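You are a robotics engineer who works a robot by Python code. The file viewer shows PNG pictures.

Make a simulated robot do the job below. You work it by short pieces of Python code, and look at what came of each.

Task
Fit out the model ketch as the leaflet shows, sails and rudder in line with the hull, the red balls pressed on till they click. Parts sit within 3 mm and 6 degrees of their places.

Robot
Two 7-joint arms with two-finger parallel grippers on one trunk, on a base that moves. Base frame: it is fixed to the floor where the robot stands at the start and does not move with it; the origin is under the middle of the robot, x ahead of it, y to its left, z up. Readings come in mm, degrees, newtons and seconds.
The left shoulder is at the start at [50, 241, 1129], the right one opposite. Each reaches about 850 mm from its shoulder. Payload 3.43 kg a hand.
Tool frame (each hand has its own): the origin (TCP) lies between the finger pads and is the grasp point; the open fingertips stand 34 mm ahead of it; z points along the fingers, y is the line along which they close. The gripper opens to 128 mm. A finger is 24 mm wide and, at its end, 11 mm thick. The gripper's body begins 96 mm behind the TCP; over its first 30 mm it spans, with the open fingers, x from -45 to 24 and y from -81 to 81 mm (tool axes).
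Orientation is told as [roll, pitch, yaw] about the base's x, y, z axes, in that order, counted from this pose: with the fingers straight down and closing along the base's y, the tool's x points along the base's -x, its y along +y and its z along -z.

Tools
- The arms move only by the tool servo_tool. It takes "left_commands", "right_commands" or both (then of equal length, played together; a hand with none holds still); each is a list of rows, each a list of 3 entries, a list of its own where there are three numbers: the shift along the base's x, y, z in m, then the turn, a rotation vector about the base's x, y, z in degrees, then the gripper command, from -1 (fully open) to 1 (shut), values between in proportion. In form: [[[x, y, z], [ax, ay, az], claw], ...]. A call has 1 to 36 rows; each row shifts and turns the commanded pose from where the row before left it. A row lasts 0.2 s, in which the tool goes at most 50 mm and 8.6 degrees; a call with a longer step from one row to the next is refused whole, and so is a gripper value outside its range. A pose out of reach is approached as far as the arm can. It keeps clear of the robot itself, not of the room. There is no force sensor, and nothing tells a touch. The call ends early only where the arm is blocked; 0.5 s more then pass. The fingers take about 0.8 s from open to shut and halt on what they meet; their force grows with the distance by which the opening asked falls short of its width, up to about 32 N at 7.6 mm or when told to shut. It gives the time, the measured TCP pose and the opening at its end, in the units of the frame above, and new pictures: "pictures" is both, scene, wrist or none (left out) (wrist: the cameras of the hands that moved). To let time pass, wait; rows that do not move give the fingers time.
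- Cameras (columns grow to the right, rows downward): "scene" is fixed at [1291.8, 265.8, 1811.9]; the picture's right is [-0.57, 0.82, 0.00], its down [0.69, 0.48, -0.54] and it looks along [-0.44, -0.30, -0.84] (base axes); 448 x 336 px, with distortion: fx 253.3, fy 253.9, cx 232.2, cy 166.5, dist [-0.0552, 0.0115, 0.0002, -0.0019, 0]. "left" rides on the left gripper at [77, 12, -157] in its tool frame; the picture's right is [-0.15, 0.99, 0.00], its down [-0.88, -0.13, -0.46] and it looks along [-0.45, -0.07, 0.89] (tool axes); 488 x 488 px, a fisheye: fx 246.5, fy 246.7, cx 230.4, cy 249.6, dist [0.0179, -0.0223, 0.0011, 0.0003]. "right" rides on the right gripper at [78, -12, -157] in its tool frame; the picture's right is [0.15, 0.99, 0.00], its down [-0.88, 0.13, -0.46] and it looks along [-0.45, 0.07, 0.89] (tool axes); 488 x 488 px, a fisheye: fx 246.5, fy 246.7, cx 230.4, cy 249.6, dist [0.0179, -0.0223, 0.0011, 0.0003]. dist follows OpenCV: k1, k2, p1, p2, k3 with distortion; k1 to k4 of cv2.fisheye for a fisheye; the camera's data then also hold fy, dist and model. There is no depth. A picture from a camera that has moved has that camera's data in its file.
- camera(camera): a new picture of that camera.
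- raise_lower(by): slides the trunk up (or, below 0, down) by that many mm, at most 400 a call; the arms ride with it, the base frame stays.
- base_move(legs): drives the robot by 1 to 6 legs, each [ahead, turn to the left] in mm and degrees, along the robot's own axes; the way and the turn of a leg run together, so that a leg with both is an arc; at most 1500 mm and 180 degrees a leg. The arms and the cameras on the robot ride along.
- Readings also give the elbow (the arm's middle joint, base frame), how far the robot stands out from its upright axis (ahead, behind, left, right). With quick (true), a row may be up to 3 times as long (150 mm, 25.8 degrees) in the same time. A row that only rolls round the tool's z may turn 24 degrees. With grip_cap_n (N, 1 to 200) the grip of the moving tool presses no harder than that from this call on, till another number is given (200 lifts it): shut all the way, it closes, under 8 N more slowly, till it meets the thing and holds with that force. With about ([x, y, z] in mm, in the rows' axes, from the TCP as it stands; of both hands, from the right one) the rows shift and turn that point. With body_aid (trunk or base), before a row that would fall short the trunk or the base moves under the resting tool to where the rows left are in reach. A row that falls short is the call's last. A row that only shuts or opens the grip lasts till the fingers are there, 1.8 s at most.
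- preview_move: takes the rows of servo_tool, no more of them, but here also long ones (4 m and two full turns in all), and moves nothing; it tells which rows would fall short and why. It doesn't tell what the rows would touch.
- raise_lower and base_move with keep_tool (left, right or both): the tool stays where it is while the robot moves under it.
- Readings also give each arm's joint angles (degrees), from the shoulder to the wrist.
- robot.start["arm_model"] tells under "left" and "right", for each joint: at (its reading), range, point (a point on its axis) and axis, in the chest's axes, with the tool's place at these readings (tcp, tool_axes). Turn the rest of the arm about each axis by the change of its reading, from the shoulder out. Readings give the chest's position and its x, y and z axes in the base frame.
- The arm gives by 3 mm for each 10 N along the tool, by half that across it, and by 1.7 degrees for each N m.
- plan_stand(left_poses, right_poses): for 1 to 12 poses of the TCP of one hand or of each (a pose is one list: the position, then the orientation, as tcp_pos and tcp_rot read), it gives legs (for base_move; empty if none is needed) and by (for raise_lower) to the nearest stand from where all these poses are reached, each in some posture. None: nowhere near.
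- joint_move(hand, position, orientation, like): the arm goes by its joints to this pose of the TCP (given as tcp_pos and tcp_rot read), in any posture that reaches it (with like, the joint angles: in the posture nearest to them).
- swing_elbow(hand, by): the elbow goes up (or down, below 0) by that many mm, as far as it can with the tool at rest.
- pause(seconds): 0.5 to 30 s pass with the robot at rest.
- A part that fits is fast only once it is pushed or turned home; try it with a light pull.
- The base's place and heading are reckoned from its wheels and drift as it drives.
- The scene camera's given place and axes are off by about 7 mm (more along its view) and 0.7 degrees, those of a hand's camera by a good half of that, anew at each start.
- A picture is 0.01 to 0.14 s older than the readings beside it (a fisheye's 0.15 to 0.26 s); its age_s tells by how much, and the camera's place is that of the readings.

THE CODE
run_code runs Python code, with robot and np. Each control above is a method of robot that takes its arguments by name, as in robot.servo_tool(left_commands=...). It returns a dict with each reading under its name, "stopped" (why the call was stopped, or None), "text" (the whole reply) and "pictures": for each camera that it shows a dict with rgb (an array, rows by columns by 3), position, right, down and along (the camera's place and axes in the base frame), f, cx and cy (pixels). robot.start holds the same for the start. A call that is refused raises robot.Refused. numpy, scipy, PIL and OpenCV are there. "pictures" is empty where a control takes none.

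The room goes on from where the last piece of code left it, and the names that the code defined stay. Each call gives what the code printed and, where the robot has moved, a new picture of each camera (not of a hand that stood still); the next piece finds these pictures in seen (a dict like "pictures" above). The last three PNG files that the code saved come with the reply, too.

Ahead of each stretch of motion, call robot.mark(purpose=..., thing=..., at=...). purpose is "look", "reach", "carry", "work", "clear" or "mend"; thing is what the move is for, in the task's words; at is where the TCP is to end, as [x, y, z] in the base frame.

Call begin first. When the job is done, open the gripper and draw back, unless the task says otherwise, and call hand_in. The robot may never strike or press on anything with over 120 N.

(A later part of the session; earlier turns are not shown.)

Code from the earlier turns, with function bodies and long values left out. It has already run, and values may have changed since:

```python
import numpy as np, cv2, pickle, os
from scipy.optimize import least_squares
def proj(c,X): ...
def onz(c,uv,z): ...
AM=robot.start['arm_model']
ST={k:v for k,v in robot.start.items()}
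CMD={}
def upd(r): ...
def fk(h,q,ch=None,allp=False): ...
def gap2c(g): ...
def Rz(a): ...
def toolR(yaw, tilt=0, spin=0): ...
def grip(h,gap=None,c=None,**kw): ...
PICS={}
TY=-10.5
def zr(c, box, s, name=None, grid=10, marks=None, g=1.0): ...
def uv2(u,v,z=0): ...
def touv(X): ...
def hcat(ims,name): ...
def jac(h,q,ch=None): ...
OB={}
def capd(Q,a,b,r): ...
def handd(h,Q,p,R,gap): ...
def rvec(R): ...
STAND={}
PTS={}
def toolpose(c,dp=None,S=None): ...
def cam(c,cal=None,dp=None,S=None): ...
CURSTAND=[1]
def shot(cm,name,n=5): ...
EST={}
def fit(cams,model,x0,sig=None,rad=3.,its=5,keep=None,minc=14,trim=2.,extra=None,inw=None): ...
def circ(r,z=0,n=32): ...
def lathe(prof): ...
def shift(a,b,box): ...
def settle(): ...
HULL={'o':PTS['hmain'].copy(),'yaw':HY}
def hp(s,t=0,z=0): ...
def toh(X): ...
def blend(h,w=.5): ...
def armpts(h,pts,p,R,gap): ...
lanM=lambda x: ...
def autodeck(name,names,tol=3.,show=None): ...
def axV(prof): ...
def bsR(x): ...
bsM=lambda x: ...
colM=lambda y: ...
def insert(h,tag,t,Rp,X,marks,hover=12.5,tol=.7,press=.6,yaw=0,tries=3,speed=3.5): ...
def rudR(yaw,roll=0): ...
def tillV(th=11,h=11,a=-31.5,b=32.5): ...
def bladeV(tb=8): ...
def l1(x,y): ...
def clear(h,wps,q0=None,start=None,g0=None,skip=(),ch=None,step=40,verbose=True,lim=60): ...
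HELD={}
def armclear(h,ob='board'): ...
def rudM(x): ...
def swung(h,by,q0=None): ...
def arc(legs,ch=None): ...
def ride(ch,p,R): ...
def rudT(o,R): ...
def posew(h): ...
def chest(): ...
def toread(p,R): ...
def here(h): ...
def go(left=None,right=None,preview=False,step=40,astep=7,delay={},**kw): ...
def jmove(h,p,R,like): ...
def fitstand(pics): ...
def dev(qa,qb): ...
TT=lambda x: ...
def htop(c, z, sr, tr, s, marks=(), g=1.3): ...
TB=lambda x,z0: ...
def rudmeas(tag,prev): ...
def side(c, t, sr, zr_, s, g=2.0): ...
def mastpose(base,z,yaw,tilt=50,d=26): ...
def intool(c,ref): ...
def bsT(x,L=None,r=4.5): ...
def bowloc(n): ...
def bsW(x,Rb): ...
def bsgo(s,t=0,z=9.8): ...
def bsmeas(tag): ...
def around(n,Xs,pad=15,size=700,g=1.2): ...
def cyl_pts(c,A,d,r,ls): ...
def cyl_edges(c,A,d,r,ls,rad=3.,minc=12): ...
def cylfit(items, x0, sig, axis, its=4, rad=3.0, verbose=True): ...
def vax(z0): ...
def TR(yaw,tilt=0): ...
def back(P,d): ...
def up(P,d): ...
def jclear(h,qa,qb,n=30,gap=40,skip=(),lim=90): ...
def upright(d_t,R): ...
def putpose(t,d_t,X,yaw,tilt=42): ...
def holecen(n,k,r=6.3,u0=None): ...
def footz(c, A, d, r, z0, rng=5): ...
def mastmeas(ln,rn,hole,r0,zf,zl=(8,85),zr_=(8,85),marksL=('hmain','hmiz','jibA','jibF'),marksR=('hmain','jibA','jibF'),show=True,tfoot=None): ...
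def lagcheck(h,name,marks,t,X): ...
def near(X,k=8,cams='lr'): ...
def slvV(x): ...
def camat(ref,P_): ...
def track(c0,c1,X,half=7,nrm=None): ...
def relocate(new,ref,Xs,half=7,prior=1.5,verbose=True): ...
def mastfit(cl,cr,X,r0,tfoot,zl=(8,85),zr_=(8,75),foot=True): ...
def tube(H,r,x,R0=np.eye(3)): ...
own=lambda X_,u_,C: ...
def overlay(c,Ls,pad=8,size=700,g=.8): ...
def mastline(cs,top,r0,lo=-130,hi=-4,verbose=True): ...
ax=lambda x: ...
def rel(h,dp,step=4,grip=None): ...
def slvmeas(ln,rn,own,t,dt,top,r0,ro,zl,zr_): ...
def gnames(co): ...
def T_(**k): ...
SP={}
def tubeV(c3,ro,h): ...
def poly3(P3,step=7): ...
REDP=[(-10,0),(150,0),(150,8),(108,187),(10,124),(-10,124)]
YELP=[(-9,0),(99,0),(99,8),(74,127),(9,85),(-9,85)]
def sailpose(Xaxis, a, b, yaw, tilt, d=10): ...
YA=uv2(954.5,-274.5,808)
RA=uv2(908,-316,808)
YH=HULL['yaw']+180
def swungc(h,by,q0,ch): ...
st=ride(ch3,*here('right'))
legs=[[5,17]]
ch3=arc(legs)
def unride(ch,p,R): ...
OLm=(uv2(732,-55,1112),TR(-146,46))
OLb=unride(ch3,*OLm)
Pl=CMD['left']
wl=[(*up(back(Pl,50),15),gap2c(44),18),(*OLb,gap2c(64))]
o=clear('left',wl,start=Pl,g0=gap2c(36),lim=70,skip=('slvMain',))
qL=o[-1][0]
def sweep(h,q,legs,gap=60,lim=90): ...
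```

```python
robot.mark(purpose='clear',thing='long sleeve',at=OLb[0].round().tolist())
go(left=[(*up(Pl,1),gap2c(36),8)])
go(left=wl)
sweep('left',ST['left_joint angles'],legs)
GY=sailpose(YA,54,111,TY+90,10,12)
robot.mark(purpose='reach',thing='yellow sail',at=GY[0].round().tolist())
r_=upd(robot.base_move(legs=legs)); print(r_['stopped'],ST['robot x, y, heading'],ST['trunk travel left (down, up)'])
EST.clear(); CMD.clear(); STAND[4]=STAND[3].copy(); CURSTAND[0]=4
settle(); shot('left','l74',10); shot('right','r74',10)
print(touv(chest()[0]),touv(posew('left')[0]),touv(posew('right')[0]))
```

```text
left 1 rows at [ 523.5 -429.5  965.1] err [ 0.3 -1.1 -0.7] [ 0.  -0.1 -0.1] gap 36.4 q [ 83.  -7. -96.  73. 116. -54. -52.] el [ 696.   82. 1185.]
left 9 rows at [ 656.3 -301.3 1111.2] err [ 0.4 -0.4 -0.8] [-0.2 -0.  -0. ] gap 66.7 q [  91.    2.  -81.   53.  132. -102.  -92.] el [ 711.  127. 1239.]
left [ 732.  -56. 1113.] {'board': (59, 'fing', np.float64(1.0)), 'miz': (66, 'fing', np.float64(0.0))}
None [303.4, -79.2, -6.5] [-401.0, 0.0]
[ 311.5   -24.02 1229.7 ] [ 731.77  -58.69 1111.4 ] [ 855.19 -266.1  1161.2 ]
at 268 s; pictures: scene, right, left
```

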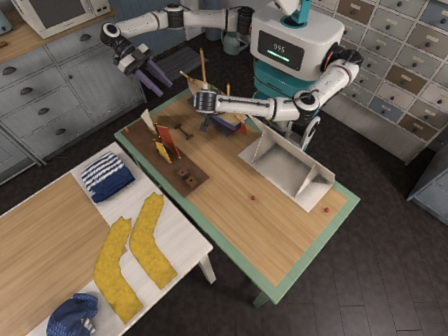

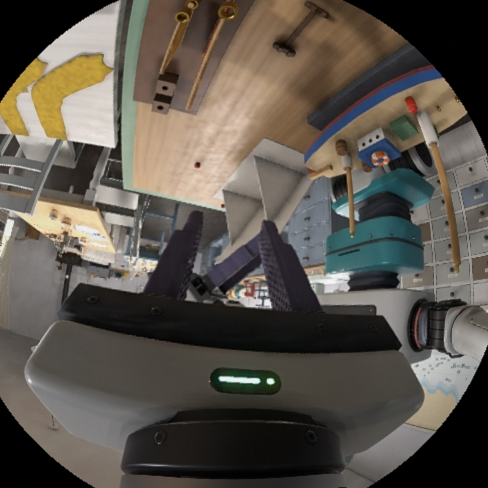

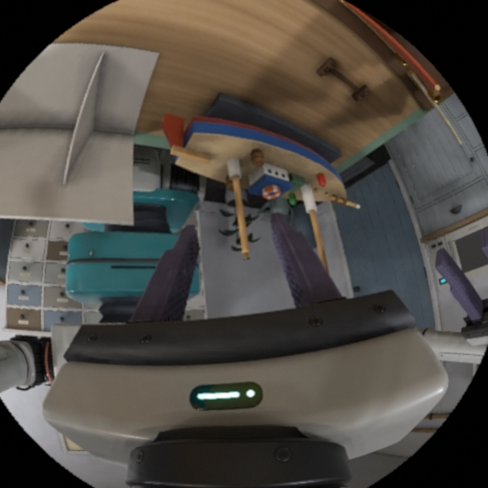

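```python
feat={'l74':('l64',[hp(-160,40,20),hp(-105,0,48),hp(-225,0,10),hp(-105,27,22),hp(0,43,18),hp(0,-43,18),hp(-300,0,-10),hp(245,0,10),hp(140,0,10),SP['rPk']]),
      'r74':('r70',[PTS['ball1'],hp(0,43,18),hp(-160,40,20),hp(-105,0,48),hp(-42,0,16),np.array([938.8,-197.6,835]),SP['rUp']])}
L_=[]
for n,(ref,Xs) in feat.items():
    for X in Xs:
        u,q_=track(cam(ref),cam(n),X,7); print(n,touv(X).round(),(u-proj(cam(n),X)).round(1),round(q_,2))
        if q_<.55: L_.append((n,X,u))
def f_(s):
    C={a:cam(a,None,np.zeros(6),{4:s}) for a in feat}; return np.r_[np.concatenate([proj(C[a],X)-u for a,X,u in L_]),(s-STAND[3])/[15,15,1.]]
r_=least_squares(f_,STAND[4],loss='soft_l1'); print(r_.x,np.sqrt(np.mean(r_.fun[:-3]**2)),r_.fun[:-3].reshape(-1,2).round(1).tolist())
hcat([zr(PICS['r74'],(145,0,250,120),7,g=1.3)],'a.png')
```

```text
l74 [ 634. -177.  923.] [0.6 0.1] 0.16
l74 [ 591. -230.  951.] [0.5 0.2] 0.17
l74 [ 598. -110.  913.] [2.8 0. ] 0.24
l74 [ 618. -231.  925.] [0.2 0.1] 0.2
l74 [ 628. -337.  921.] [-0.3  0.2] 0.11
l74 [ 542. -332.  921.] [-0.3  0. ] 0.24
l74 [602. -35. 893.] [ 0.2 -1.3] 0.06
l74 [ 571. -579.  913.] [-0.7  0.2] 0.06
l74 [ 577. -474.  913.] [-0.8  0.1] 0.25
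l74 [ 907. -208.  993.] [-0.1  1.4] 0.25
r74 [817. 219. 809.] [ 0.1 -0.7] 0.2
r74 [ 628. -337.  921.] [2.2 1.3] 0.42
r74 [ 634. -177.  923.] [0.2 3.5] 0.48
r74 [ 591. -230.  951.] [ 1.7 -0.7] 0.74
r74 [ 587. -293.  919.] [-5.3 -1.8] 0.54
r74 [959. -23. 835.] [ 1.1 -0.8] 0.59
r74 [ 907. -315.  931.] [ 3.4 -2.2] 0.56
[0.74 0.73 0.81] 1.4837527892893005 [[-0.3, 0.0], [-0.4, -0.0], [-2.5, -0.1], [-0.0, 0.1], [0.1, 0.1], [0.1, 0.2], [0.2, 1.0], [0.1, 0.2], [0.3, 0.3], [0.6, -0.1], [-0.6, 0.3], [-1.5, -1.1], [0.1, -3.6], [5.7, 1.9]]
at 268 s; pictures: a.png
```

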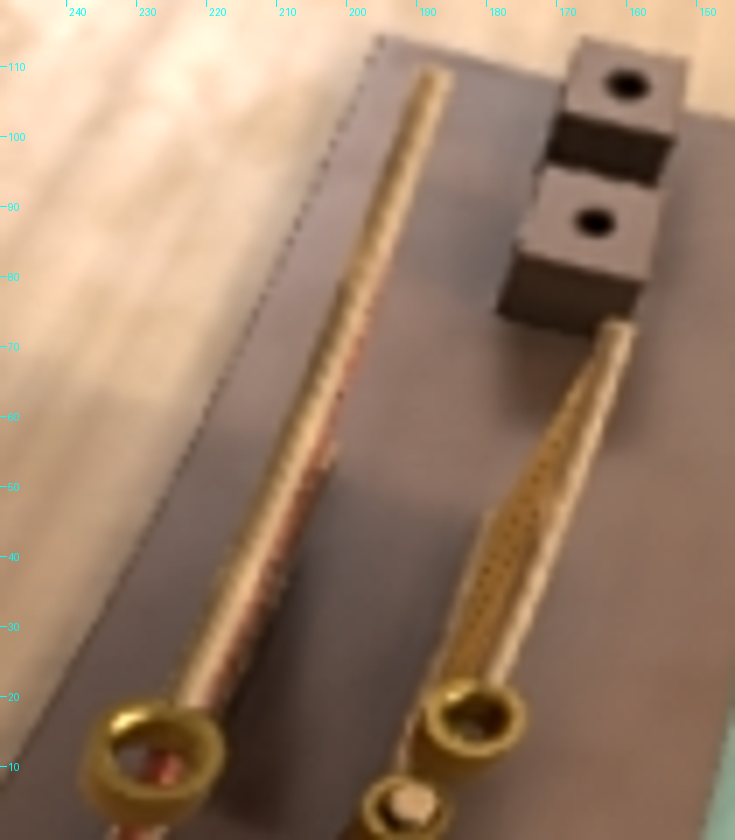

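```python
STAND[4]=r_.x.copy()
GY=sailpose(YA,54,111,TY+90,10,12); hi=up(back(GY,50),45)
wr=[(*hi,gap2c(24))]
o=clear('right',wr,lim=70); assert go(right=wr,preview=True)
go(right=wr)
upd(robot.swing_elbow(hand='right',by=40)); print(np.round(ST['right_joint angles']),touv(ST['right_elbow']),(posew('right')[0]-CMD['right'][0]).round(1)); armclear('right','main')
settle(); shot('right','r75',10)
hcat([zr(PICS['r75'],(170,90,330,300),4,g=1.3)],'a.png')
```

```text
right 8 rows; end q [  98.   28. -104.   47.  111.  -84.  -68.] elbow [ 671. -367. 1265.] maxerr 0.0 margins [71. 51. 43. 45. 27. 14. 86.] 
    {'red': (20, 'fing', 6), 'yel': (61, 'fing', 7), 'main': (51, 'upper', 7)}
8 rows: every row is in reach
right 8 rows at [ 894.4 -400.  1025.9] err [-2.   1.4  0.8] [-0.2  0.   0. ] gap 29.1 q [  97.   29. -101.   48.  109.  -85.  -67.] el [ 668. -372. 1265.]
[ 107.   25. -127.   48.  131.  -77.  -72.] [ 665.22 -356.03 1298.4 ] [-1.8  1.5  1. ]
right main {'fing': 346, 'body': 287, 'cam': 343, 'wrist': 328, 'fore': 127, 'upper': 75}
at 272 s; pictures: scene, right, a.png
```

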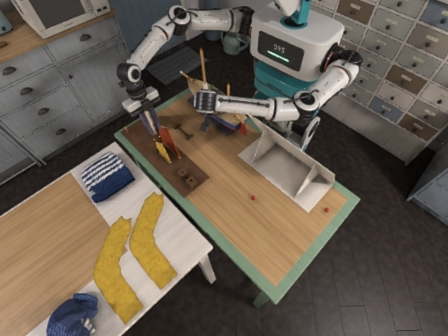

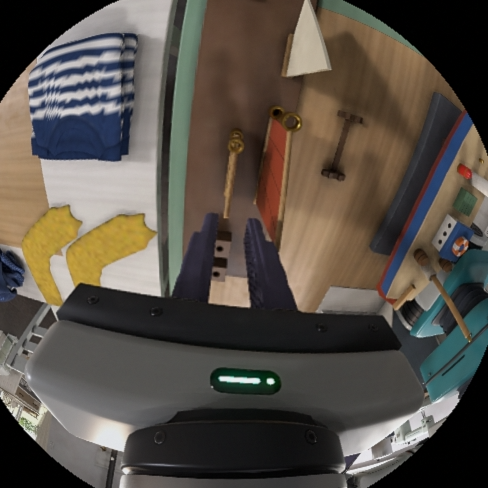

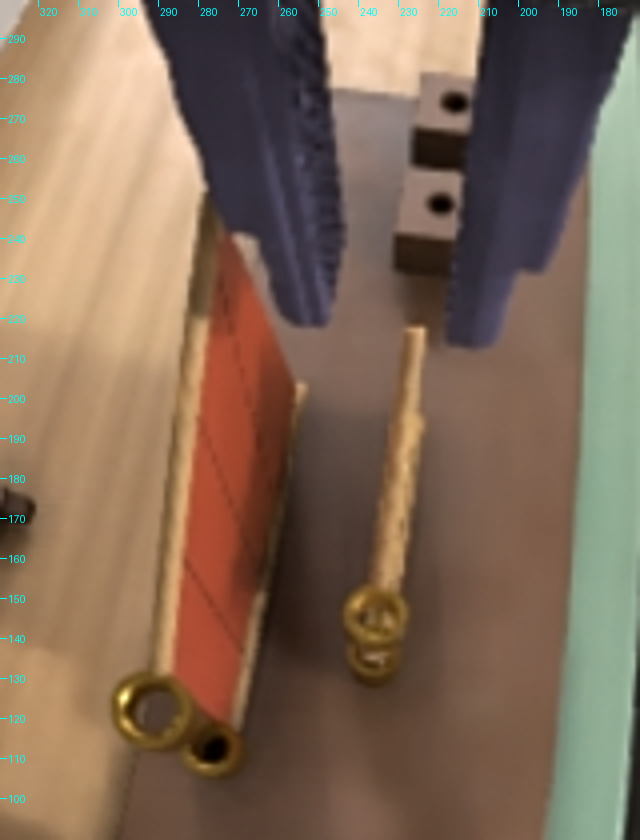

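```python
c=cam('r75'); c74=cam('r74')
x,i=fit([c,c74],lambda x:circ(x[3])+x[:3],[*SP['yUp'],6],[3,3,3,1],rad=2.5,minc=10); print('ring both',touv(x[:3]).round(1),x[3].round(2),i['mad'])
x1,i=fit([c],lambda x:circ(x[2])+[x[0],x[1],892.7],[*SP['yUp'][:2],9],[3,3,1],rad=2.5,minc=10); print('outer',touv(np.r_[x1[:2],892.7]).round(1),x1[2].round(2),i['mad'])
x2,i=fit([c],lambda x:circ(x[2])+[x[0],x[1],892.7],[*x1[:2],6],[1,1,1],rad=1.5,minc=10); print('inner',touv(np.r_[x2[:2],892.7]).round(1),x2[2].round(2),i['mad'])
print('peak',touv(onz(c,(225.8,217.3),935)).round(1),touv(onz(c74,(161,73),935)).round(1),'ring',touv(onz(c,(235.6,146),892.7)).round(1),touv(onz(c74,(181.7,17.2),892.7)).round(1))
print('tri',touv(T_(r75=(225.8,217.3),r74=(161,73),l58=(112,267),r60=(32,145))[0]).round(1), touv(T_(r75=(235.6,146),r74=(181.7,17.2),r60=(39,68))[0]).round(1))
print('blocks',touv(onz(c,(215.8,274),835)).round(1),touv(onz(c,(219.5,248.7),835)).round(1),touv(np.array([938.8,-197.6,0])).round(1),touv(np.array([927.8,-257.3,0])).round(1))
print('red ring',touv(onz(c,(291.5,122),931.4)).round(1),touv(onz(c,(276,112.5),837.8)).round(1))
hcat([overlay(c,[circ(x1[2])+[*x1[:2],892.7],circ(x2[2])+[*x2[:2],892.7],np.linspace(SP['yUp'],SP['yPk'],15)],size=900)],'a.png')
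```

```text
ring both [ 955.8 -273.1  887.7] 7.74 0.23
outer [ 956.2 -274.1  892.7] 7.83 0.22
inner [ 956.4 -272.4  892.7] 6.54 0.26
peak [ 957.3 -201.7  935. ] [ 956.3 -203.   935. ] ring [ 957.1 -273.4  892.7] [ 956.1 -274.6  892.7]
tri [ 956.3 -200.8  933. ] [ 956.6 -271.9  888.4]
blocks [957.4 -21.9 835. ] [957. -82. 835.] [959.1 -23.2   0. ] [959.2 -83.9   0. ]
red ring [ 908.7 -316.4  931.4] [ 910.2 -316.7  837.8]
at 272 s; pictures: a.png
```

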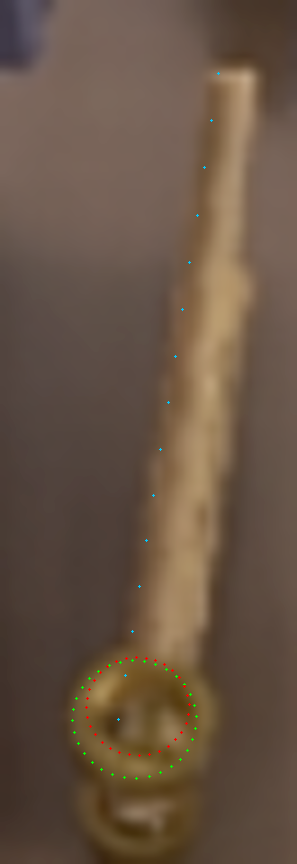

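```python
YA=uv2(957.2,-273.5,808); GY=sailpose(YA,54,111,TY+90,10,12)
EST['right']=toolpose(PICS['r75']); blend('right',.6)
wr=[(*up(back(GY,35),10),gap2c(24),25),(*GY,gap2c(20),14)]
o=clear('right',wr,lim=70,skip=('yel',))
go(right=wr); armclear('right','main')
settle(); shot('right','r76',10); c=cam('r76')
hcat([zr(PICS['r76'],(180,100,300,300),4,g=1.3)],'a.png')
print('gaff in tool',(sailpose(YA,54,111,TY+90,10,0)[0]-c['p'])@c['Rt'])
```

```text
right 7 rows; end q [  95.   24. -122.   45.  126.  -70.  -73.] elbow [ 678. -347. 1245.] maxerr 0.0 margins [65. 47. 22. 43. 35. 39. 99.] 
    {'red': (19, 'fing', 2), 'main': (38, 'upper', 6)}
right 7 rows at [ 900.2 -393.5  930.5] err [-0.6 -1.2 -0.3] [-0.1  0.   0.1] gap 20.0 q [  93.   24. -119.   43.  123.  -71.  -73.] el [ 675. -349. 1237.]
right main {'fing': 356, 'body': 295, 'cam': 348, 'wrist': 332, 'fore': 84, 'upper': 34}
gaff in tool [-1.46  0.36 11.87]
at 275 s; pictures: scene, right, a.png
```

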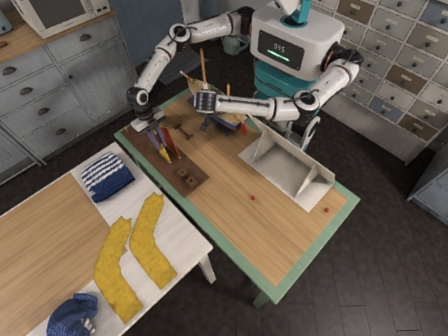

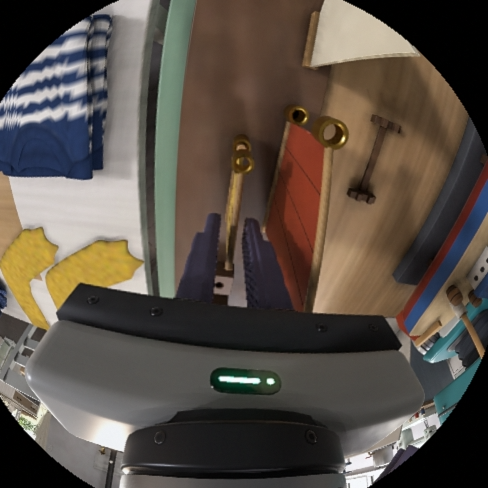

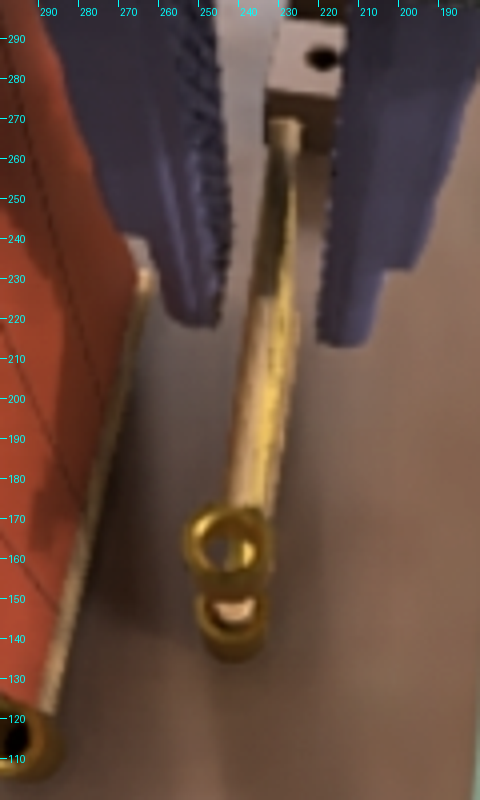

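```python
grip('right',c=1); HELD['right']=5
settle(); shot('right','r77',10)
hcat([zr(PICS[n],(200,120,280,290),5,g=1.3) for n in('r76','r77')],'a.png')
for n in('r76','r77'):
    c=cam(n); u0=onz(c,(242.5,164),891)
    x,i=fit([c],lambda x:circ(x[2])+[x[0],x[1],891],[*u0[:2],6],[2,2,1],rad=2,minc=10); print(n,'ring',touv(np.r_[x[:2],891]).round(1),x[2].round(2),round(i['mad'],2),(np.r_[x[:2],891]-c['p'])@c['Rt'])
```

```text
right gap 2.8 [898.1, -398.5, 930.7] None
r76 ring [ 957.  -273.9  891. ] 5.53 0.22 [56.99  0.61 29.99]
r77 ring [ 957.8 -273.9  891. ] 5.52 0.18 [56.97 -0.18 29.96]
at 276 s; pictures: scene, right, a.png
```

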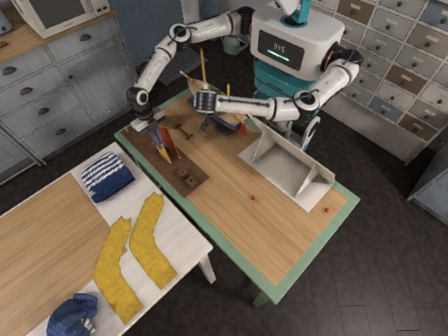

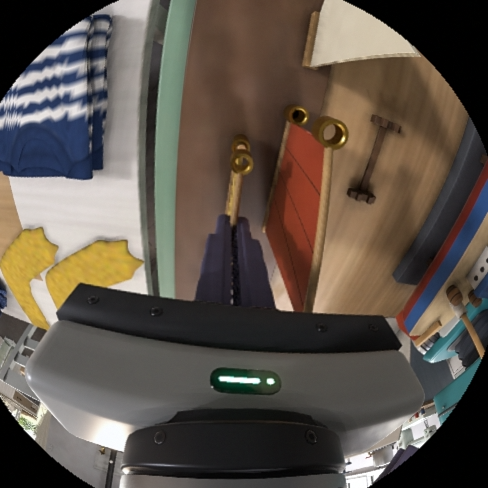

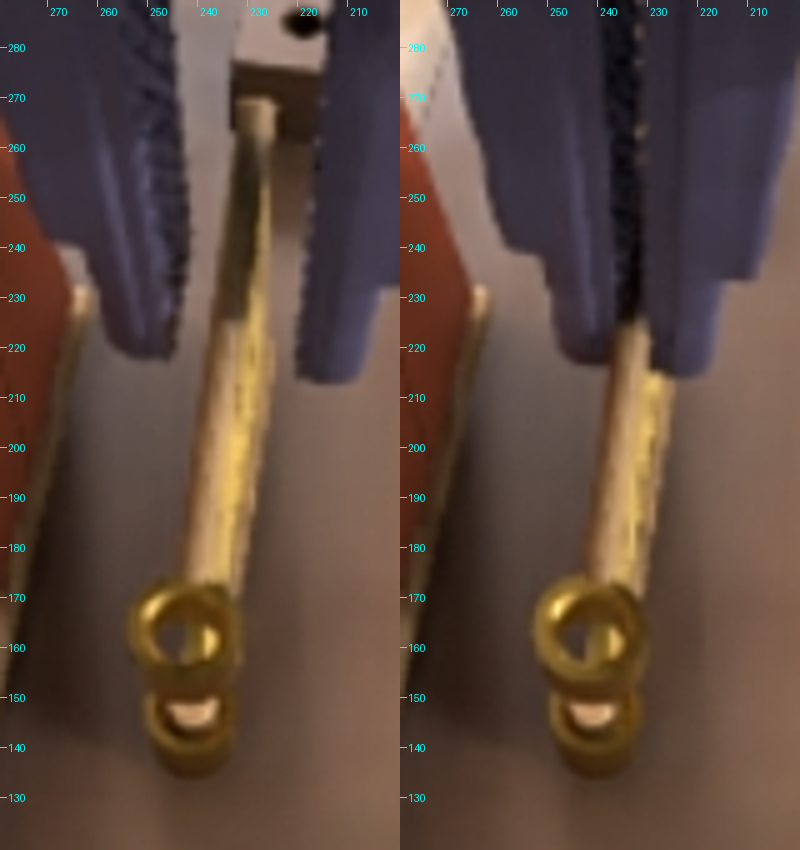

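```python
c=cam('r77'); Ytop=uv2(957.8,-273.9,891)
yU_t=(Ytop-c['p'])@c['Rt']; y_d=np.array([0,0,1.])@c['Rt']; yF_t=yU_t-83*y_d
yelT=(poly3([uv2(957.8,-273.9+a,808+b) for a,b in YELP])-c['p'])@c['Rt']
def sailput(t,d_t,X,tilt,yaw=None):
    R=upright(d_t,toolR(YH if yaw is None else yaw,tilt)); return np.array(X)-R@t,R
HY=sailput(yF_t,y_d,hp(-180,0,186),10); Gc=here('right')
OB.pop('yel',None)
wr=[(*up(Gc,48),None,12),(*up(Gc,225),None,32),(*sailput(yF_t,y_d,uv2(750,-232,1100),10),None),(*up(HY,10),None),(*HY,None,8)]
o=clear('right',wr,lim=70)
def heldclear(o,T,other=None,lim=70):
    from scipy.spatial import cKDTree
    res={nm:round(min(cKDTree(Q).query(x[2]+T@x[3].T)[0].min() for x in o)) for nm,Q in OB.items()}
    if other:
        p,R,pts=fk(other,ST[other+'_joint angles'],allp=True); res[other]=round(min(min(v.min() for v in handd(other,x[2]+T@x[3].T,p,R,ST[other+'_finger_gap']).values()) for x in o))
    print('held',{k:v for k,v in res.items() if v<lim})
def otherclear(h,o,other,gap=5):
    p,R,pts=fk(other,ST[other+'_joint angles'],allp=True); best=1e9
    for x in o:
        for Q,r in armpts(h,x[1],x[2],x[3],gap):
            d=handd(other,Q,p,R,ST[other+'_finger_gap']); d['fore']=capd(Q,pts[3],pts[5],52); best=min(best,min(v.min() for v in d.values())-r)
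    print('to',other,round(best))
heldclear(o,yelT,'left'); otherclear('right',o,'left')
o2=clear('right',[(*up(HY,-152),None)],q0=o[-1][0],start=HY,lim=70); heldclear(o2,yelT,'left'); otherclear('right',o2,'left')
print(go(right=wr,preview=True))
```

```text
right 22 rows; end q [ 148.   41. -106.  123.  140.  -79.   -7.] elbow [ 531. -440. 1436.] maxerr 0.0 margins [21. 42. 28. 21. 23. 20. 98.] 
    {'red': (31, 'fing', 4), 'main': (36, 'upper', 0)}
held {'red': 50, 'miz': 14, 'left': 13}
to left 68
right 5 rows; end q [ 136.   38. -121.  139.  114.  -56.    4.] elbow [ 580. -425. 1405.] maxerr 0.0 margins [ 24.  61.  26.   5.  27.  39. 166.] 
    {'miz': (34, 'fing', 4)}
held {'deck': 31, 'cabin': 33, 'barrels': 32, 'rudderP': 21, 'miz': 1, 'slvMiz': 2}
to left 65
22 rows: every row is in reach
True
at 276 s; pictures: scene
```

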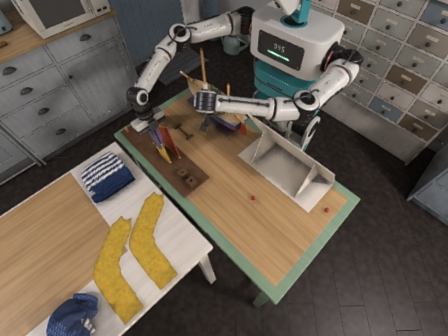

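```python
wr=[(*up(Gc,48),None,12),(*up(Gc,225),None,32),(*sailput(yF_t,y_d,uv2(740,-265,1100),10),None),(*sailput(yF_t,y_d,uv2(645,-205,1102),10),None),(*up(HY,10),None,25),(*HY,None,8)]
o=clear('right',wr,lim=70); heldclear(o,yelT,'left'); otherclear('right',o,'left')
ok=go(right=wr+[(*up(HY,-153),None)],preview=True); print(ok)
```

```text
right 24 rows; end q [ 148.   41. -106.  123.  139.  -79.   -7.] elbow [ 531. -441. 1436.] maxerr 0.0 margins [21. 43. 28. 21. 23. 21. 98.] 
    {'red': (31, 'fing', 4), 'main': (36, 'upper', 0)}
held {'red': 50, 'miz': 14, 'left': 41}
to left 96
27 rows: every row is in reach
True
at 276 s; pictures: scene
```

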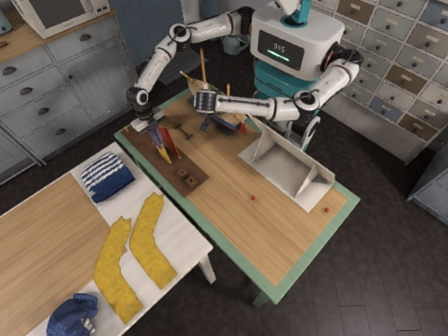

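```python
robot.mark(purpose='carry',thing='yellow sail',at=up(HY,-152)[0].round().tolist())
go(right=wr)
settle(); shot('left','l78',12); shot('right','r78',10)
Xs=[hp(-180,0,130),hp(-180,0,280),hp(-285,0,186)]
hcat([around('l78',Xs,size=850,pad=15),zr(PICS['r78'],(205,95,285,230),6,g=1.2)],'a.png')
```

```text
right 24 rows at [ 570.6 -211.6 1213.3] err [ 1.5 -0.3  1.6] [0.1 0.1 0. ] gap 2.8 q [ 148.   41. -106.  123.  140.  -79.   -7.] el [ 529. -436. 1434.]
at 282 s; pictures: scene, right, a.png
```

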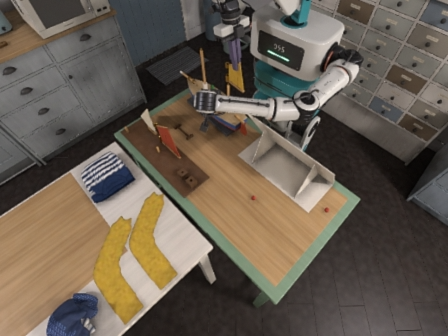

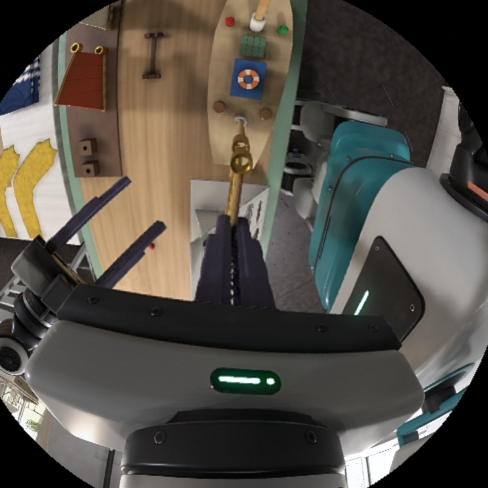

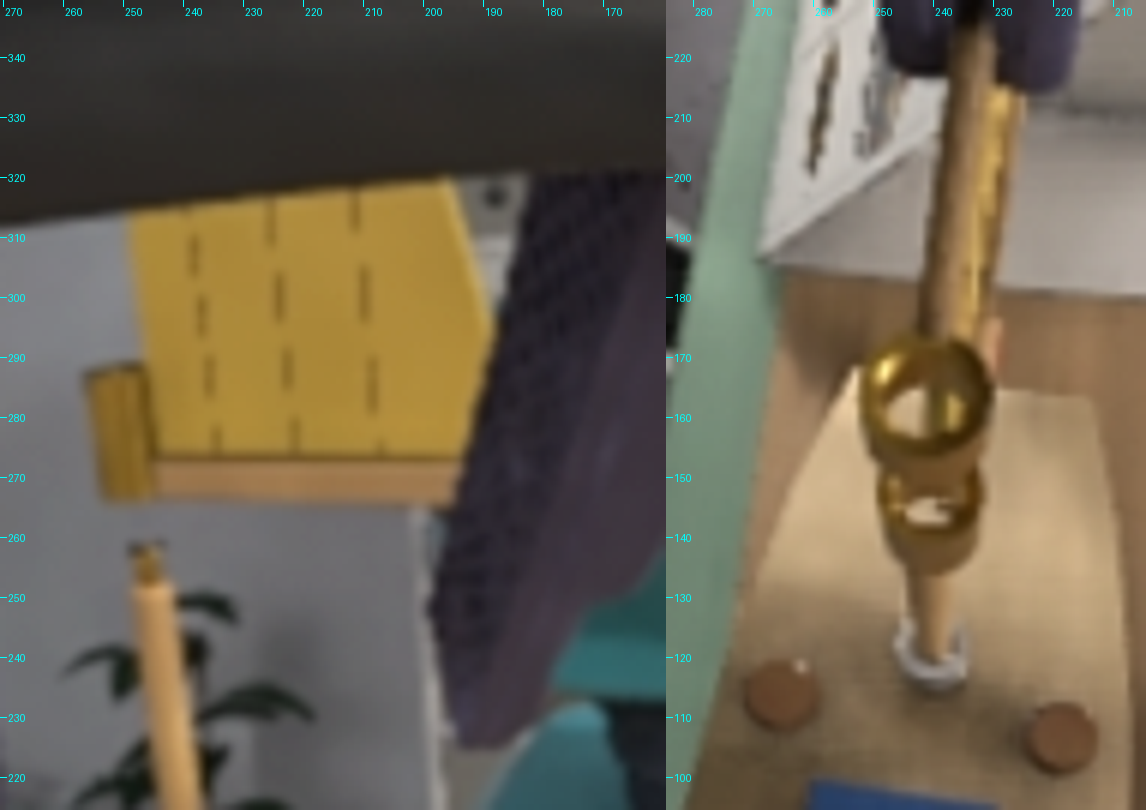

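```python
cl,cr=cam('l78'),cam('r78')
def mastline2(items,top,r0,sl=1.5):
    x=cylfit(items,[top[0],top[1],0,0,r0],[5,5,sl,sl,.3],vax(top[2]),rad=3,its=5); return vax(top[2])(x)
A,d,r=mastline2([(cl,np.linspace(-120,-4,40)),(cr,np.linspace(-115,-15,30))],hp(-180,0,164),5)
print('mast',toh(A).round(2),(Rz(-HULL['yaw'])@np.degrees(d))[:2].round(2),r.round(2),footz(cl,A,d,r,0,5))
F=cr['p']+cr['Rt']@yF_t; dY=cr['Rt']@y_d; print('own',toh(F).round(2))
def tubeM(x,h=30): return lathe([(x[3],0),(x[3],h)])+x[:3]
uF=proj(cl,F); uR=proj(cr,F+[0,0,24])
def kp2(X_,u_,C):
    isl=np.abs(u_[:,1]-uF[1]-10).mean()<40
    return (u_[:,0]>uF[0]-1) if isl else (u_[:,1]<uR[1]+1)
x,i=fit([cl,cr],tubeM,[*F,9],[3,3,3,.7],keep=kp2,minc=10,rad=3); B=x[:3]; print('tube',toh(B).round(2),x[3].round(2),round(i['mad'],2),i['n'],'off',(toh(B)-toh(A)).round(2))
hcat([overlay(c,[cyl_pts(c,A,d,r,np.linspace(-120 if c is cr else -20,0,15))[0],B+circ(x[3]),A+circ(r),B+circ(x[3])+[0,0,30]],size=850,pad=6) for c in(cl,cr)],'a.png')
```

```text
l78 77 of 80 side+ -0.07 side- -0.05 mad 0.20
   r78 39 of 60 side+ 0.06 side- 1.28 mad 0.21
mast [-179.87   -0.01  164.  ] [-0.14  0.16] 5.17 (np.float64(0.1), 38)
own [-180.04    1.26  186.96]
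tube [-179.83    1.08  185.91] 8.66 0.12 90 off [ 0.04  1.08 21.91]
at 282 s; pictures: a.png
```

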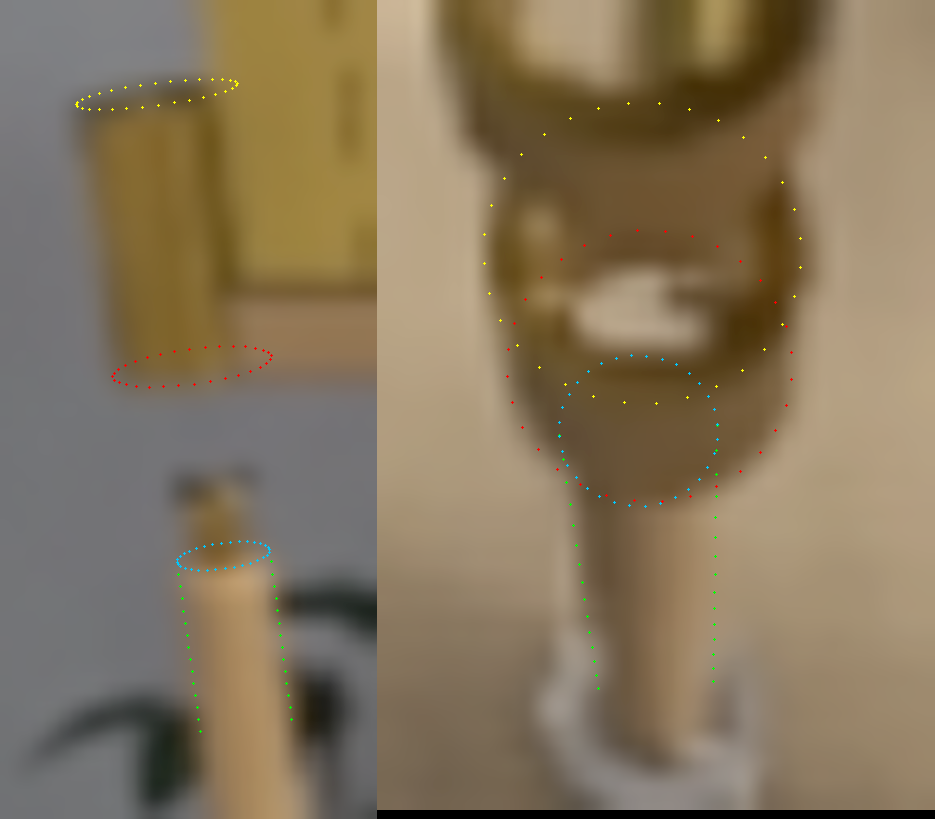

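```python
yF_t=(B-cr['p'])@cr['Rt']; ShZ=A.copy()
def hv(s,t,z=0): return Rz(HULL['yaw'])@np.array([s,t,z],float)
EST['right']=CMD['right']; pC,RC=CMD['right']; dp=hv(0,-.7)
go(right=[(pC+dp+[0,0,-8],RC,None,6),(pC+dp+[0,0,-17.5],RC,None,4)])
settle(); shot('left','l79',12); shot('right','r79',10)
def tubemeas(ln,rn,t,top,r0,ro,lr=(-115,-25),h=29.5):
    cl,cr=cam(ln),cam(rn); F=cr['p']+cr['Rt']@t; hi=min(-4,F[2]-top[2]-4)
    A,d,r=mastline2([(cl,np.linspace(-120,hi,40)),(cr,np.linspace(*lr,30))],top,r0)
    uF=proj(cl,F); uR=proj(cr,F+[0,0,24]); uB=proj(cr,F)
    def kp2(X_,u_,C):
        isl=np.abs(u_[:,1]-uF[1]-10).mean()<40
        return (u_[:,0]>uF[0]+2) if isl else (u_[:,1]<uR[1]+1)&(np.abs(u_[:,0]-uB[0])>4.5)
    x,i=fit([cl,cr],lambda x:tubeM(x,h),[*F,ro],[2,2,1,.2],keep=kp2,minc=10,rad=2.5); B=x[:3]; Ab=A+d*(B[2]-A[2])/d[2]
    print('mast',toh(A).round(2),(Rz(-HULL['yaw'])@np.degrees(d))[:2].round(2),'tube',toh(B).round(2),x[3].round(2),round(i['mad'],2),'own',toh(F).round(2),'off',(toh(B)-toh(Ab)).round(2)[:2],'above shoulder',(B[2]-top[2]).round(1))
    hcat([overlay(c,[cyl_pts(c,A,d,r,np.linspace(lr[0] if c is cr else hi-16,hi,15))[0],B+circ(x[3]),A+circ(r),B+circ(x[3])+[0,0,h]],size=800,pad=6) for c in(cl,cr)],'a.png')
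    return A,d,B
A,d,B=tubemeas('l79','r79',yF_t,ShZ,5,8.7)
```

```text
right 5 rows at [ 569.1 -213.3 1195.3] err [ 0.7 -2.1  1.1] [0.  0.2 0. ] gap 2.8 q [ 147.   42. -107.  126.  138.  -76.   -6.] el [ 528. -440. 1435.]
   l79 79 of 80 side+ -0.08 side- -0.07 mad 0.20
   r79 50 of 60 side+ 0.06 side- 0.13 mad 0.13
mast [-180.08    0.26  164.  ] [-0.34  0.42] tube [-178.5    -0.24  168.01] 8.73 0.11 own [-177.64    0.08  167.97] off [ 1.61 -0.54] above shoulder 4.0
at 284 s; pictures: scene, right, a.png
```

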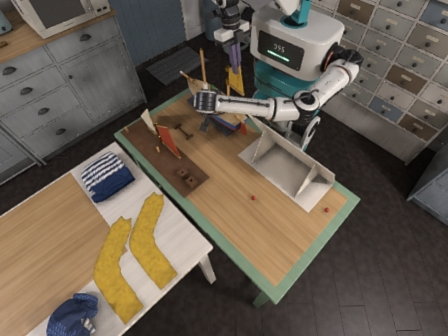

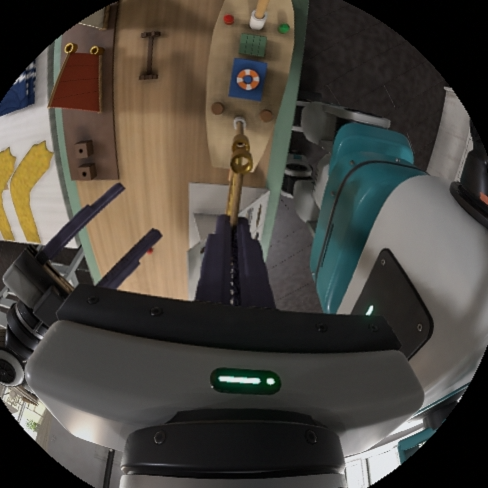

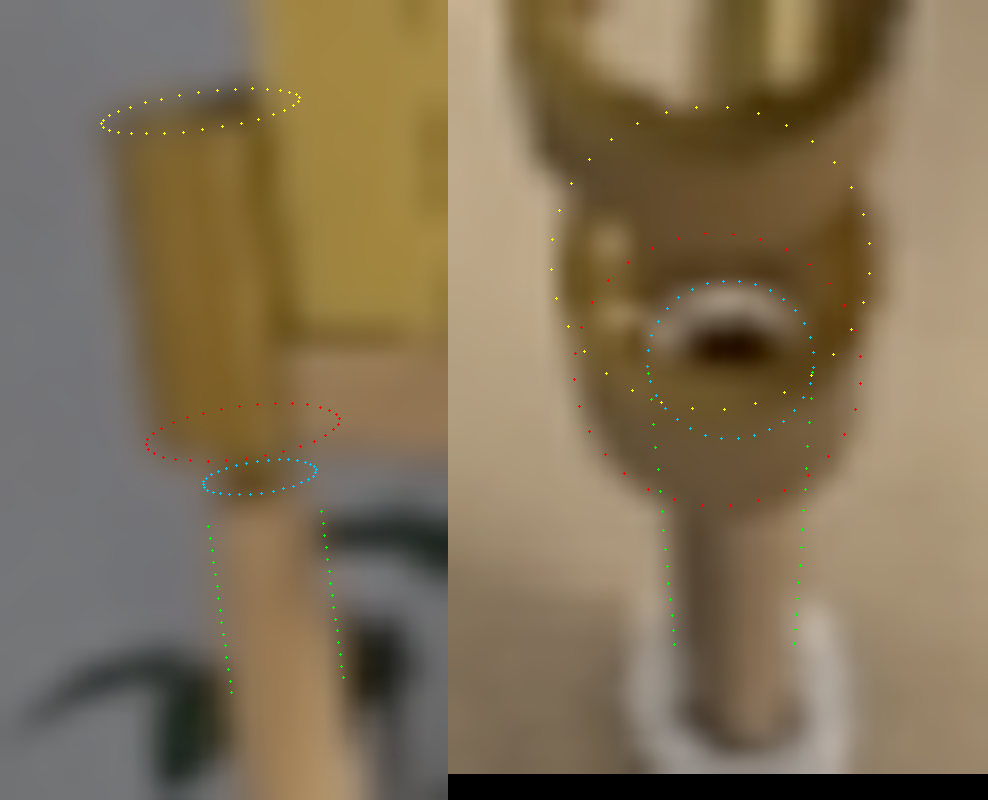

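```python
EST['right']=CMD['right']; pC,RC=CMD['right']; dp=hv(-1.2,.35)
go(right=[(pC+dp+[0,0,-1],RC,None,1.5),(pC+dp+[0,0,-6.2],RC,None,1.8)])
settle(); shot('left','l80',12); shot('right','r80',10)
A,d,B=tubemeas('l80','r80',yF_t,ShZ,5,8.7)
print('sail in hand shift',shift(PICS['r78'],PICS['r80'],(231,152,254,175)))
```

```text
right 5 rows at [ 569.8 -212.8 1189.5] err [ 0.8 -2.7  1.5] [0.1 0.1 0. ] gap 2.8 q [ 146.   41. -108.  126.  137.  -75.   -6.] el [ 534. -438. 1431.]
   l80 78 of 80 side+ -0.07 side- -0.04 mad 0.15
   r80 48 of 60 side+ 0.05 side- 0.26 mad 0.29
mast [-180.15    0.38  164.  ] [-0.26  0.32] tube [-180.57    0.21  161.49] 8.76 0.08 own [-179.47    0.61  161.97] off [-0.42 -0.15] above shoulder -2.5
sail in hand shift [0.03 0.14]
at 286 s; pictures: scene, right, a.png
```

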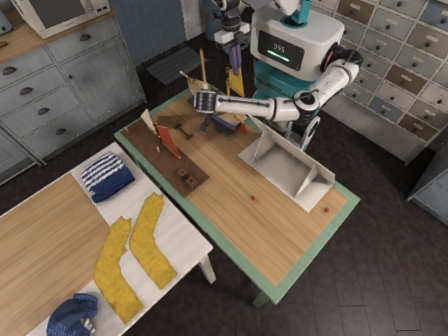

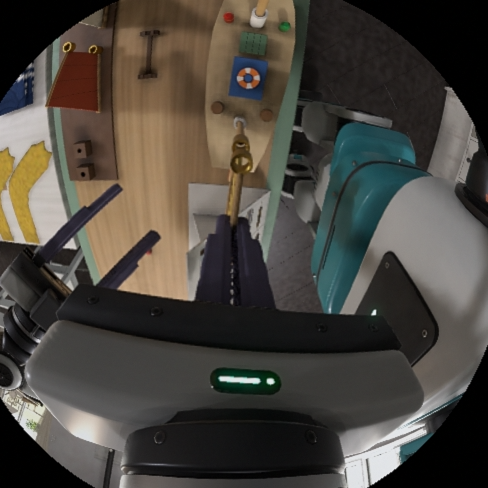

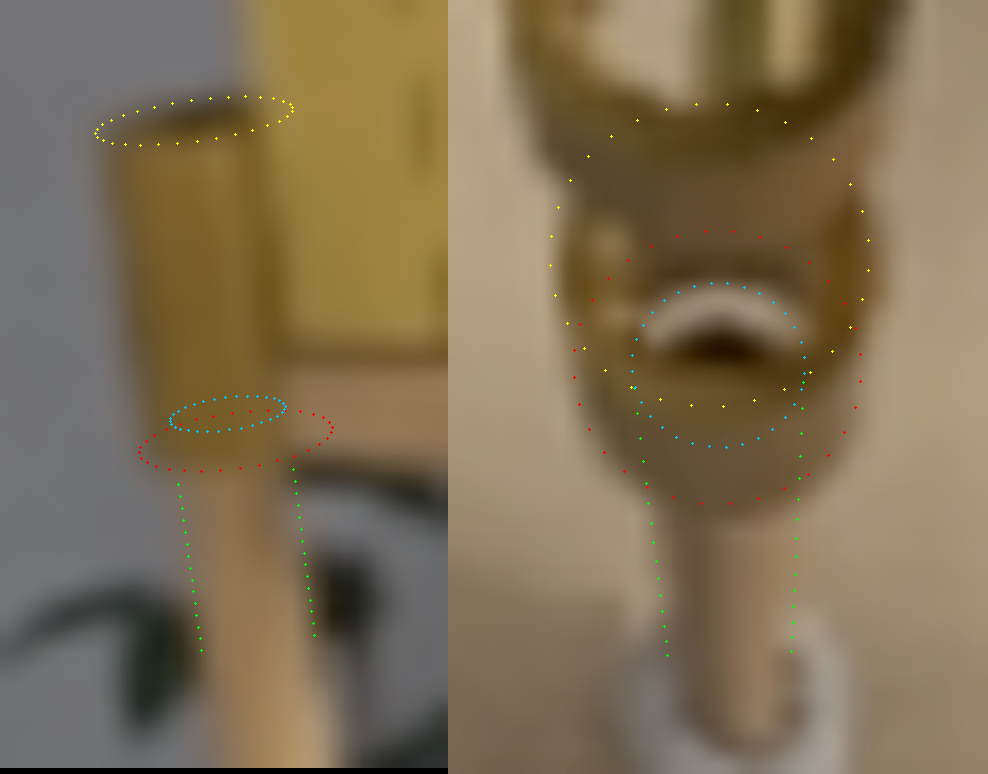

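```python
EST['right']=CMD['right']; pC,RC=CMD['right']; dp=hv(.3,0)
go(right=[(pC+dp+[0,0,-52],RC,None,10),(pC+dp+[0,0,-62.5],RC,None,4)])
settle(); shot('left','l81',12); shot('right','r81',10)
print('sail in hand shift',shift(PICS['r78'],PICS['r81'],(231,152,254,156)))
Xs=[hp(-180,0,90),hp(-180,0,200),hp(-200,0,186)]
hcat([around('l81',Xs,size=900,pad=12),zr(PICS['r81'],(222,125,262,185),15,g=1.2)],'a.png')
```

```text
right 9 rows at [ 569.9 -212.5 1126.3] err [ 0.9 -2.1  0.8] [0.1 0.1 0. ] gap 2.8 q [ 142.   41. -113.  134.  128.  -66.   -2.] el [ 550. -439. 1419.]
sail in hand shift [-0.03  0.03]
at 288 s; pictures: scene, right, a.png
```

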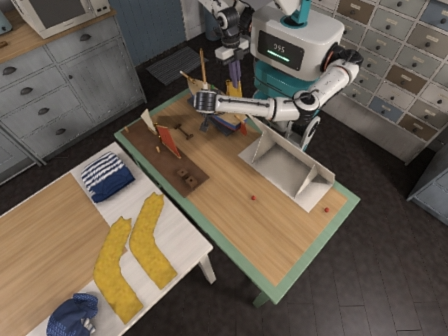

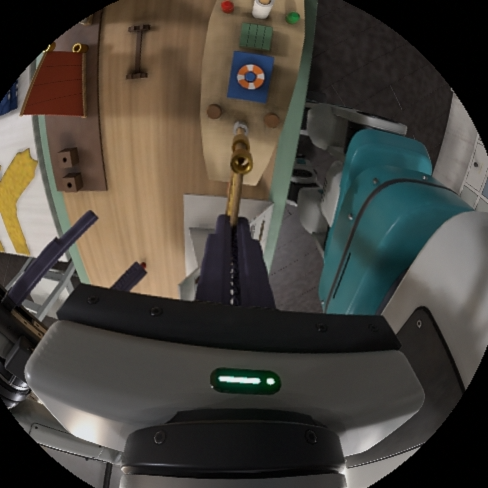

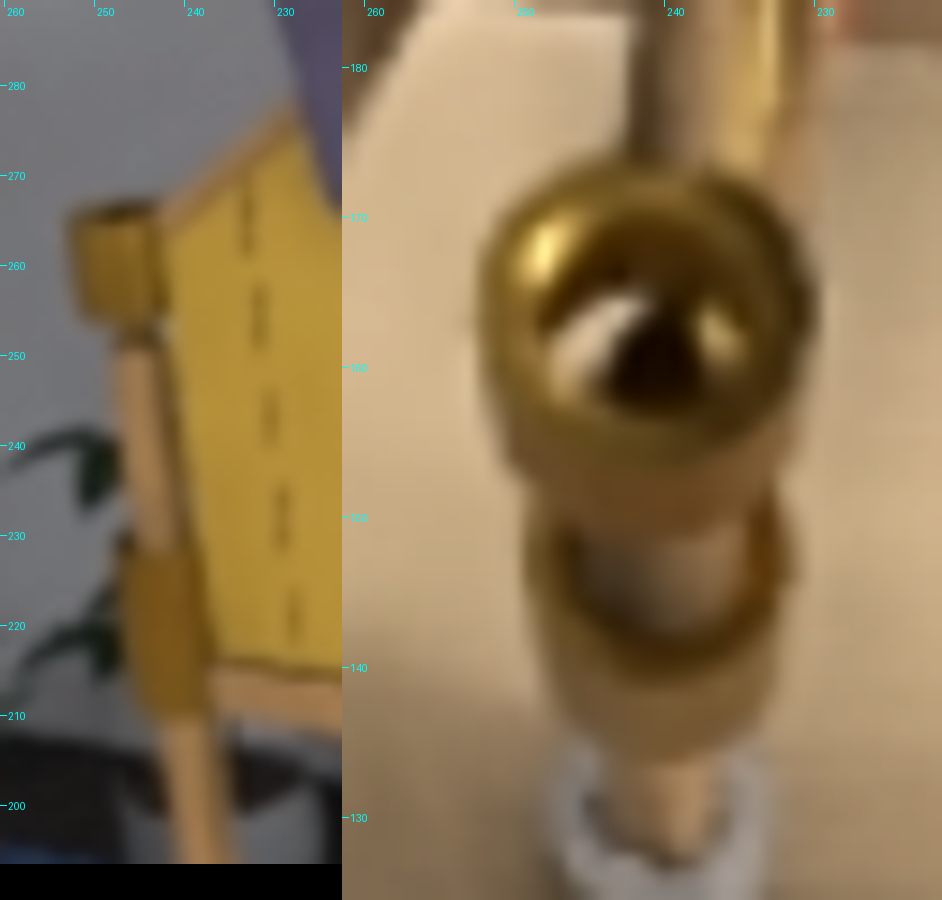

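```python
def ringmeas(ln,rn,tU,tF,top,r0,ro,hr=14,size=800):
    cl,cr=cam(ln),cam(rn); U=cr['p']+cr['Rt']@tU; F=cr['p']+cr['Rt']@tF; zf=F[2]-top[2]
    items=[(cl,np.r_[np.linspace(-125 if zf>-90 else zf-40,zf-5,20),np.linspace(zf+38,-5,20)]),(cr,np.linspace(zf+40,zf+52,6))]
    # only the bow side edge is free in the left view
    def side(c,Ax,dd,rr,ls,rad=2.5):
        Ue,N,ok=cyl_edges(c,Ax,dd,rr,ls,rad); Pn,n=cyl_pts(c,Ax,dd,rr,ls); off=((Ue-proj(c,Pn))*N).sum(1)/np.linalg.norm(proj(c,Pn+n)-proj(c,Pn),axis=1); k=len(ls)
        return [(n[s][0],np.median(off[s][ok[s]]) if ok[s].any() else np.nan,off[s].round(1)) for s in(slice(0,k),slice(k,None))]
    dz=np.array([0,0,1.]); out={}
    for nm,c,Ax,rr,ls in(('L mast top',cl,top,r0,np.linspace(-20,-3,8)),('L ring',cl,U,ro,np.linspace(-hr+2,-2,6)),('L tube',cl,F,ro,np.linspace(3,26,8)),('L mast low',cl,top,r0,np.linspace(zf-25,zf-5,8))):
        for n,m,al in side(c,Ax,dz,rr,ls):
            nh=Rz(-HULL['yaw'])@n
            if nh[0]>0: out[nm]=m+(Ax-top)@n; print(nm,'along',nh[:2].round(2),round(out[nm],2),al)
    print('ring-mast',round(out['L ring']-out['L mast top'],2),'tube-mast',round(out['L tube']-out['L mast low'],2))
    hcat([overlay(cl,[cyl_pts(cl,top,dz,r0,np.linspace(-20,0,15))[0],U+circ(ro),U+circ(ro)-[0,0,hr]],size=size,pad=6),overlay(cr,[U+circ(ro),U+circ(r0+.8),U-[0,0,U[2]-top[2]]+circ(r0),U-[0,0,U[2]-top[2]-9]+circ(3)],size=size,pad=5,g=.6)],'a.png')
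    print('ring bottom above shoulder',round(U[2]-hr-top[2],1))
ringmeas('l81','r81',yU_t,yF_t,ShZ,5,8.75)
```

```text
L mast top along [0.81 0.59] -0.12 [ 0.1  0.2  0.7 -0.1 -0.1 -0.1 -0.4 -0.6]
L ring along [0.8  0.59] 0.44 [-1.  -0.9 -0.6 -0.5 -0.5 -0.5]
L tube along [0.81 0.59] 0.61 [-1.1  0.2 -0.1 -0.2 -0.5  4.1  1.5 -0.7]
L mast low along [0.81 0.59] 0.34 [0.2 0.3 0.3 0.3 0.5 0.9 0.7 0.3]
ring-mast 0.57 tube-mast 0.27
ring bottom above shoulder 5.5
at 288 s; pictures: a.png
```

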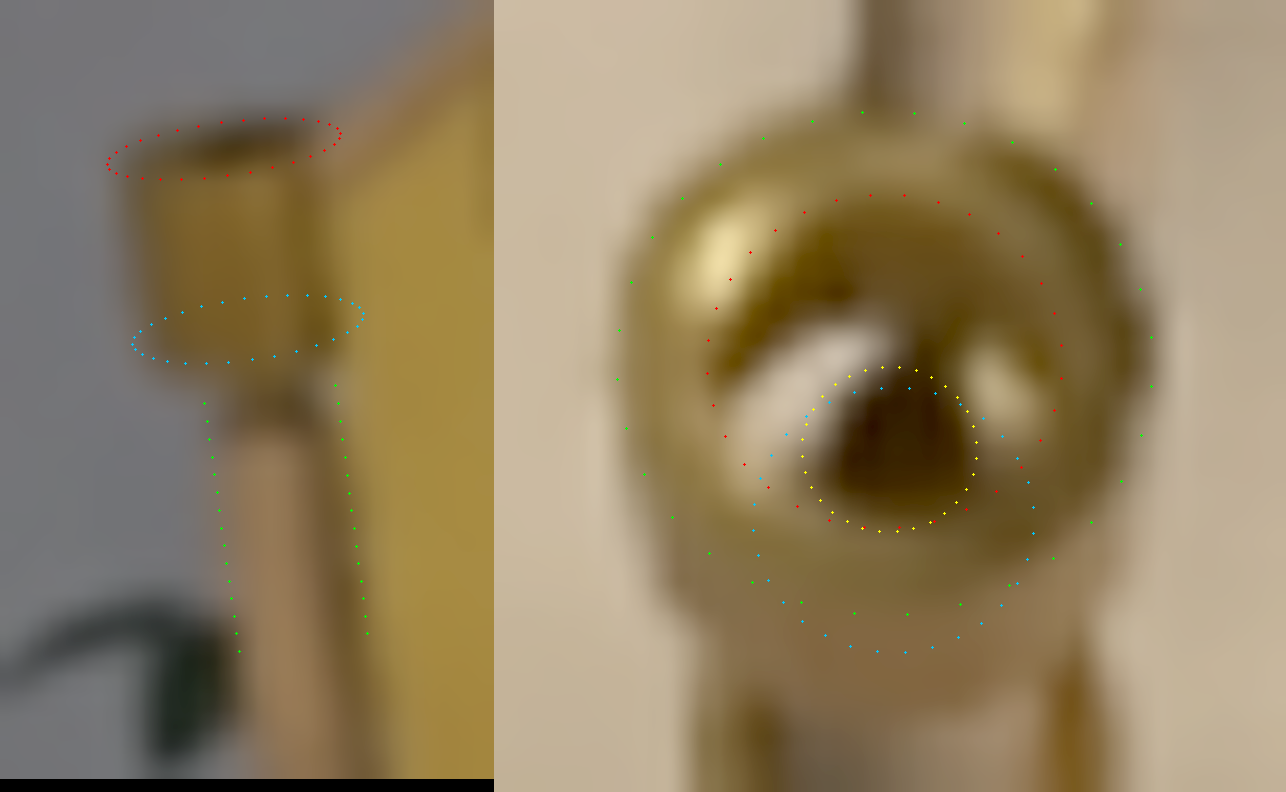

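```python
EST['right']=CMD['right']; pC,RC=CMD['right']; dp=hv(-.7,.35)
go(right=[(pC+dp+[0,0,-1],RC,None,1.5),(pC+dp+[0,0,-7.5],RC,None,1.8)])
settle(); shot('left','l82',12); shot('right','r82',10)
print('sail in hand shift',shift(PICS['r78'],PICS['r82'],(229,152,254,158)),shift(PICS['r78'],PICS['r82'],(228,176,246,200)))
ringmeas('l82','r82',yU_t,yF_t,ShZ,5,8.75)
```

```text
right 6 rows at [ 569.7 -211.4 1118. ] err [ 0.2 -1.6  0. ] [0.1 0.1 0. ] gap 2.8 q [ 141.   41. -113.  134.  127.  -65.   -2.] el [ 550. -436. 1415.]
sail in hand shift [-0.01 -0.52] [ 0.86 -7.24]
L mast top along [0.81 0.59] -0.48 [-0.3 -0.3 -0.6 -1.4 -1.6 -1.5  3.   3. ]
L ring along [0.81 0.59] -0.98 [-1.2 -1.3 -1.3 -1.2 -1.  -0.9]
L tube along [0.81 0.59] -0.75 [-1.8 -1.5 -1.2 -1.6  0.8  0.1 -0.4 -0.5]
L mast low along [0.81 0.59] -0.33 [-0.5 -0.5 -0.5 -0.3  0.   0.  -0.2 -0.4]
ring-mast -0.5 tube-mast -0.42
ring bottom above shoulder -2.4
at 291 s; pictures: scene, right, a.png
```

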